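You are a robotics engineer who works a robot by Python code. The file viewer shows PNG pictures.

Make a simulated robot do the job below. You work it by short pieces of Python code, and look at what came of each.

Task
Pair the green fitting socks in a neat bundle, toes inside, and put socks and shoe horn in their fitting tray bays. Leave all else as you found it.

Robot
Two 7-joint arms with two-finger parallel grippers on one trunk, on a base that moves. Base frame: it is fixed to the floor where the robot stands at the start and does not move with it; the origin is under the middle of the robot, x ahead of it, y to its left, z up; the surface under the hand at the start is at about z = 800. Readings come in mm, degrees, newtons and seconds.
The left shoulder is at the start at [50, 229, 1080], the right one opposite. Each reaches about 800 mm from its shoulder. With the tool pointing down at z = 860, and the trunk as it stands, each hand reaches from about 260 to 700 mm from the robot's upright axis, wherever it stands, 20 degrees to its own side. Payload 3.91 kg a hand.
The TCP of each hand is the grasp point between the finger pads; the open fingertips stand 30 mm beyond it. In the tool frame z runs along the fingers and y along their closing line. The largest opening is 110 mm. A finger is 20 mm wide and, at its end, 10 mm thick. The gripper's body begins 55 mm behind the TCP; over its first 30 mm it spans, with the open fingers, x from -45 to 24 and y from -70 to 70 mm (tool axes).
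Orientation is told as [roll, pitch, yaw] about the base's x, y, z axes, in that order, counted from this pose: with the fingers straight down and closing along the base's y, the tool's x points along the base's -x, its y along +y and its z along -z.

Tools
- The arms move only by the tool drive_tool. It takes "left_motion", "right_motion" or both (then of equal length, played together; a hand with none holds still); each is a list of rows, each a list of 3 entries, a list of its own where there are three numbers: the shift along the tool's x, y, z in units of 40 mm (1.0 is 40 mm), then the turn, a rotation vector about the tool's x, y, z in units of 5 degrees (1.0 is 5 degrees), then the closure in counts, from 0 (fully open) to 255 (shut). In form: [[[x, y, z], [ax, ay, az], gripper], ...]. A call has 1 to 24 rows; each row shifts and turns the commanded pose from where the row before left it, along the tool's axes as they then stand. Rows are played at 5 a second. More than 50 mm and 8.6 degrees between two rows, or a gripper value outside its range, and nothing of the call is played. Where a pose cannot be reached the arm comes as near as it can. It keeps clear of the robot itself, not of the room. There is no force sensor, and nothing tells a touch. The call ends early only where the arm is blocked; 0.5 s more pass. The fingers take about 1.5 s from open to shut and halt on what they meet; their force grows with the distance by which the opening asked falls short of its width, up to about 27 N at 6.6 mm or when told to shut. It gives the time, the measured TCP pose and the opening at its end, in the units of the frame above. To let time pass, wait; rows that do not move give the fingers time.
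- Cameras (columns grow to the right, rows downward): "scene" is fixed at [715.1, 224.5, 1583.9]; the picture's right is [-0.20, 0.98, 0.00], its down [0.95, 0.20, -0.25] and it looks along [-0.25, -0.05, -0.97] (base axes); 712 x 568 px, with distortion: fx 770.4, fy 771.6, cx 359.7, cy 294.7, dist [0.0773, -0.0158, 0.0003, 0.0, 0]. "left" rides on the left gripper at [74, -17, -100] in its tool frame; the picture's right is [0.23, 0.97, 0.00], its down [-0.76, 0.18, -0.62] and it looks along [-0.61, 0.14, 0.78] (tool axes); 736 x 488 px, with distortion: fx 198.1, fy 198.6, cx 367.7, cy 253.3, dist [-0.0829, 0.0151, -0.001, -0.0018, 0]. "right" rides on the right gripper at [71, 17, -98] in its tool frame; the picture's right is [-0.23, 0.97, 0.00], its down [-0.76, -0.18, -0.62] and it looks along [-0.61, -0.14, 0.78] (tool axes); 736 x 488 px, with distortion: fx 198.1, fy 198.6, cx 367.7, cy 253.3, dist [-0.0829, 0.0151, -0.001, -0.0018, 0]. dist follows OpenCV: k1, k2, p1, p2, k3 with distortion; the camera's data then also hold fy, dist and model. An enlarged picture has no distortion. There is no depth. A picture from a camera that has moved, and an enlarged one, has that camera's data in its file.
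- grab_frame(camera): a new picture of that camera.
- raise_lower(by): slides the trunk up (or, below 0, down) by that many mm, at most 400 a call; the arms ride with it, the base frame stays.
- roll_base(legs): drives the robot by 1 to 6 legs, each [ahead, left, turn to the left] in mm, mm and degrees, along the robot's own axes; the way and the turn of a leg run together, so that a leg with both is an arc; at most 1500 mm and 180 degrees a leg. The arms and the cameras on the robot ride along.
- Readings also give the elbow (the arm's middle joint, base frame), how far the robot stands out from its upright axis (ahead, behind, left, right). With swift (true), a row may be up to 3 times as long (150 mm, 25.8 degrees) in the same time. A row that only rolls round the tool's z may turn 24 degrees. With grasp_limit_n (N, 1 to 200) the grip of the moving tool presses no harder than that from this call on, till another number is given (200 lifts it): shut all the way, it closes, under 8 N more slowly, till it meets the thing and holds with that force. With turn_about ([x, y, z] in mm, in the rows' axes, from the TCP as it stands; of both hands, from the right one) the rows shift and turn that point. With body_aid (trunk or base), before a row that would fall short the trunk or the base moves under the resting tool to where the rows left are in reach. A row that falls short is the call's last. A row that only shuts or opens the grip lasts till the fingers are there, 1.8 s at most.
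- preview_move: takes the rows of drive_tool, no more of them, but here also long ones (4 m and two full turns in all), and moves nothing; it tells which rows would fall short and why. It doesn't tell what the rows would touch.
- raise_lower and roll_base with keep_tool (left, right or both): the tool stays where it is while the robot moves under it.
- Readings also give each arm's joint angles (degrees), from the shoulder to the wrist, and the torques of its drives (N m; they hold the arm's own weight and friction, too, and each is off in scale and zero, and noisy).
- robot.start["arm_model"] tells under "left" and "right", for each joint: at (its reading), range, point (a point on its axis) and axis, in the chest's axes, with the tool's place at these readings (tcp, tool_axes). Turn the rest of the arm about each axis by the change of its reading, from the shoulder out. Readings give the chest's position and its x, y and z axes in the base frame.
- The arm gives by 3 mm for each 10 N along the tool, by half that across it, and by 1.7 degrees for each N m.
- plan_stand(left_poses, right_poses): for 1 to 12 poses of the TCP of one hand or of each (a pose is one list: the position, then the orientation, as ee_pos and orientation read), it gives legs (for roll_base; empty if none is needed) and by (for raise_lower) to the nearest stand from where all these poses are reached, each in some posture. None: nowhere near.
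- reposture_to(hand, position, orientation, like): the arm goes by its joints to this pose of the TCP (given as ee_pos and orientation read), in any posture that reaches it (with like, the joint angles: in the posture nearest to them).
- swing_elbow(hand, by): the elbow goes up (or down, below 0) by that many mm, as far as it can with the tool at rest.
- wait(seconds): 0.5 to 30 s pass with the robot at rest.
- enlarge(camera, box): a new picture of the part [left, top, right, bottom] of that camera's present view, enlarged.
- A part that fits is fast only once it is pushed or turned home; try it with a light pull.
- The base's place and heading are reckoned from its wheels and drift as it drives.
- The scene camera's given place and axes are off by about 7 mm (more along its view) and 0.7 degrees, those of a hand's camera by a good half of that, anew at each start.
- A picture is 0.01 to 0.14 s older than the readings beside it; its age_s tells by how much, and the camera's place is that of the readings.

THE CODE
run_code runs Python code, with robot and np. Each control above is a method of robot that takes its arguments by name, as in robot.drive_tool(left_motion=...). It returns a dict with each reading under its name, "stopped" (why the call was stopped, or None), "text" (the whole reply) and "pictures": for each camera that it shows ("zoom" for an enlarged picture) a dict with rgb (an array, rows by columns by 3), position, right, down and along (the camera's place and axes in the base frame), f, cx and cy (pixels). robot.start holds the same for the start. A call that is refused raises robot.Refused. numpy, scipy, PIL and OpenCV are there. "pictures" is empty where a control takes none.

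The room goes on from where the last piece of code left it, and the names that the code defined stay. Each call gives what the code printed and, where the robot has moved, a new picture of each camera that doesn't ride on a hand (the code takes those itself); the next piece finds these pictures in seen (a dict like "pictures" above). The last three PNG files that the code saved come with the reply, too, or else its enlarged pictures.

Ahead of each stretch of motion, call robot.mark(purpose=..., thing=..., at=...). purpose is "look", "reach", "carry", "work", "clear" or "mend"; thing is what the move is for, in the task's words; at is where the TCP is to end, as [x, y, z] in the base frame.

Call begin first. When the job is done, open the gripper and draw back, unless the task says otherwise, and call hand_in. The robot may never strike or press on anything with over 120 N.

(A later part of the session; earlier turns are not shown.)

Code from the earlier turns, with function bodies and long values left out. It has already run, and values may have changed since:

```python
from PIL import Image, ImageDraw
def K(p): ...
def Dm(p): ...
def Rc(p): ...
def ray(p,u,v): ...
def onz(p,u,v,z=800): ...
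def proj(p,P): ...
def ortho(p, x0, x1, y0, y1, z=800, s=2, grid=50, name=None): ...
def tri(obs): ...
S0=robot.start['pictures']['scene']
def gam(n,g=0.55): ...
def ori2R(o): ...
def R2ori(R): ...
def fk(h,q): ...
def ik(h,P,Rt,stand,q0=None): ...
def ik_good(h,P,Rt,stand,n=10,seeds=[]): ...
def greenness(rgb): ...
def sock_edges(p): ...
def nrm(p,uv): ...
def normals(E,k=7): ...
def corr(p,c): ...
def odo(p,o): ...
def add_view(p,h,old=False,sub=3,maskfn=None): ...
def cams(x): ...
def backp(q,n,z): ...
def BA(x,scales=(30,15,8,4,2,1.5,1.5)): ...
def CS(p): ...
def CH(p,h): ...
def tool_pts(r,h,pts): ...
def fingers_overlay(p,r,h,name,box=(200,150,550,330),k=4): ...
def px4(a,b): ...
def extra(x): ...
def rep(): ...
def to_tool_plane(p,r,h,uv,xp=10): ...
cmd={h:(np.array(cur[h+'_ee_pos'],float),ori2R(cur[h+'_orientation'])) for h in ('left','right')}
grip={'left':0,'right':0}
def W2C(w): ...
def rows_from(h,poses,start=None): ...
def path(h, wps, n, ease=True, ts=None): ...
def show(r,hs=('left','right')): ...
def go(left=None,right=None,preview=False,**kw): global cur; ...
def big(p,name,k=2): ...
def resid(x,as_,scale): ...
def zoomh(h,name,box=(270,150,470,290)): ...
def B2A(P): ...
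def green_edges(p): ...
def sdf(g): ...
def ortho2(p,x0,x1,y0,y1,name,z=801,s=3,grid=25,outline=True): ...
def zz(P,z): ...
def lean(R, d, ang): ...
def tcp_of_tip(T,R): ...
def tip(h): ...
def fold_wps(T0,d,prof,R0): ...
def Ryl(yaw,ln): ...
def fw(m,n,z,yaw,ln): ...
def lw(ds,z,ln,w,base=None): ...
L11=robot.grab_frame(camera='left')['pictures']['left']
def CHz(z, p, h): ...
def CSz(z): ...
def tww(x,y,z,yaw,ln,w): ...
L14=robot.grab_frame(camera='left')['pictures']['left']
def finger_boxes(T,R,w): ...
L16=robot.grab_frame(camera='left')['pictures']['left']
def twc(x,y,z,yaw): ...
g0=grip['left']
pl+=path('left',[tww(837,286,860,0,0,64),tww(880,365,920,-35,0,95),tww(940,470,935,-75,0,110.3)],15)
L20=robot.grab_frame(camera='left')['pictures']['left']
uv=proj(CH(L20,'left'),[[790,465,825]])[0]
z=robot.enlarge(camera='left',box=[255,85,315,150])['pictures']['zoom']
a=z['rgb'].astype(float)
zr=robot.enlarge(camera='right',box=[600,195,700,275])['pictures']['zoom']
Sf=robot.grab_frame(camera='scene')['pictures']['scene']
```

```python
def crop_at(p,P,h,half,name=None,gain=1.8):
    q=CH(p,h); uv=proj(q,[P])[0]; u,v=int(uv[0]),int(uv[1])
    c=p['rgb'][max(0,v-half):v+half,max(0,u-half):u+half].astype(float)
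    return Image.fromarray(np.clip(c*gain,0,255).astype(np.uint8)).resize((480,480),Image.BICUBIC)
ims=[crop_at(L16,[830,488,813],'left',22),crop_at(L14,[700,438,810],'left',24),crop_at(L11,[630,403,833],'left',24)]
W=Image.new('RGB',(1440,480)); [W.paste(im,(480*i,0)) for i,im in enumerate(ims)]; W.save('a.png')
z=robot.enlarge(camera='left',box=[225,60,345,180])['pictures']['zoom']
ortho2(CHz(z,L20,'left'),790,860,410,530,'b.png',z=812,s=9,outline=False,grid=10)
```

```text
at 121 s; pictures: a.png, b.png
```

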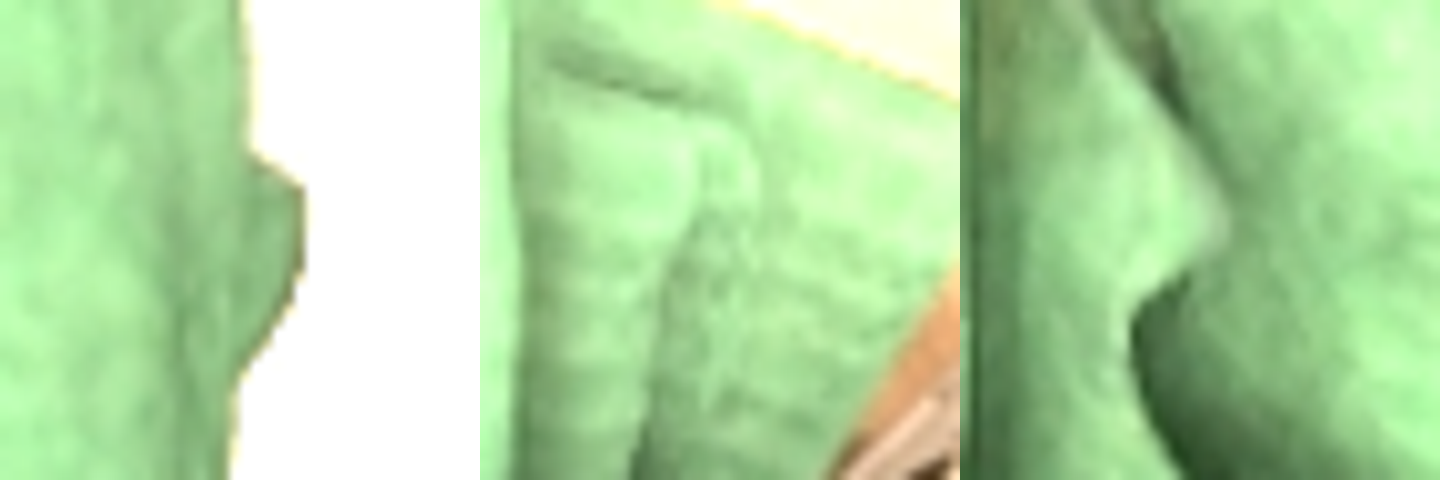

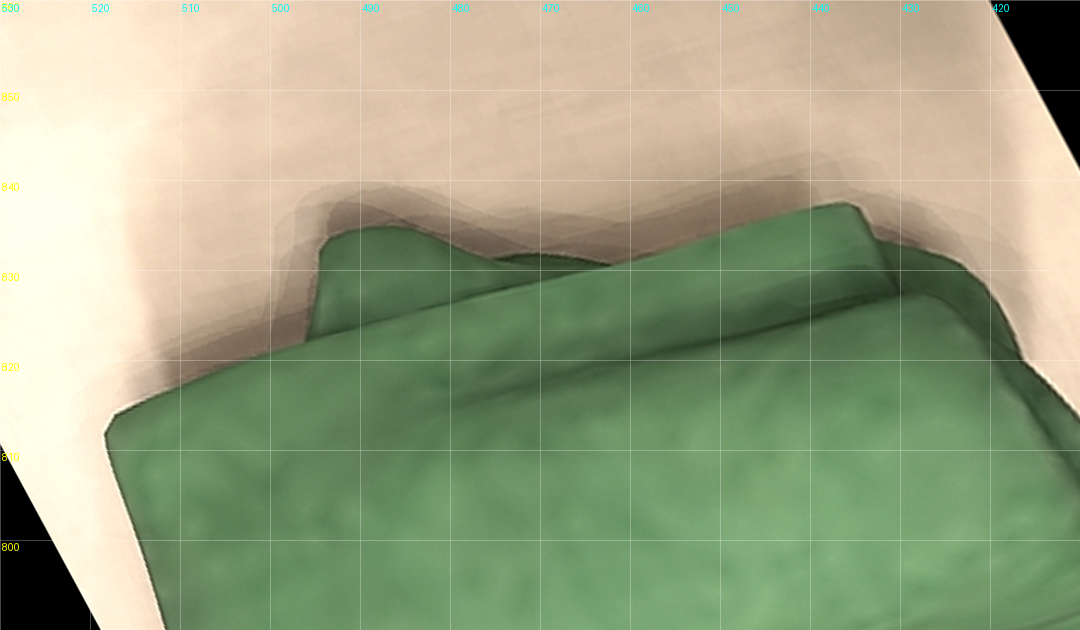

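Request:
hand_in()

```text
Handed in.
```

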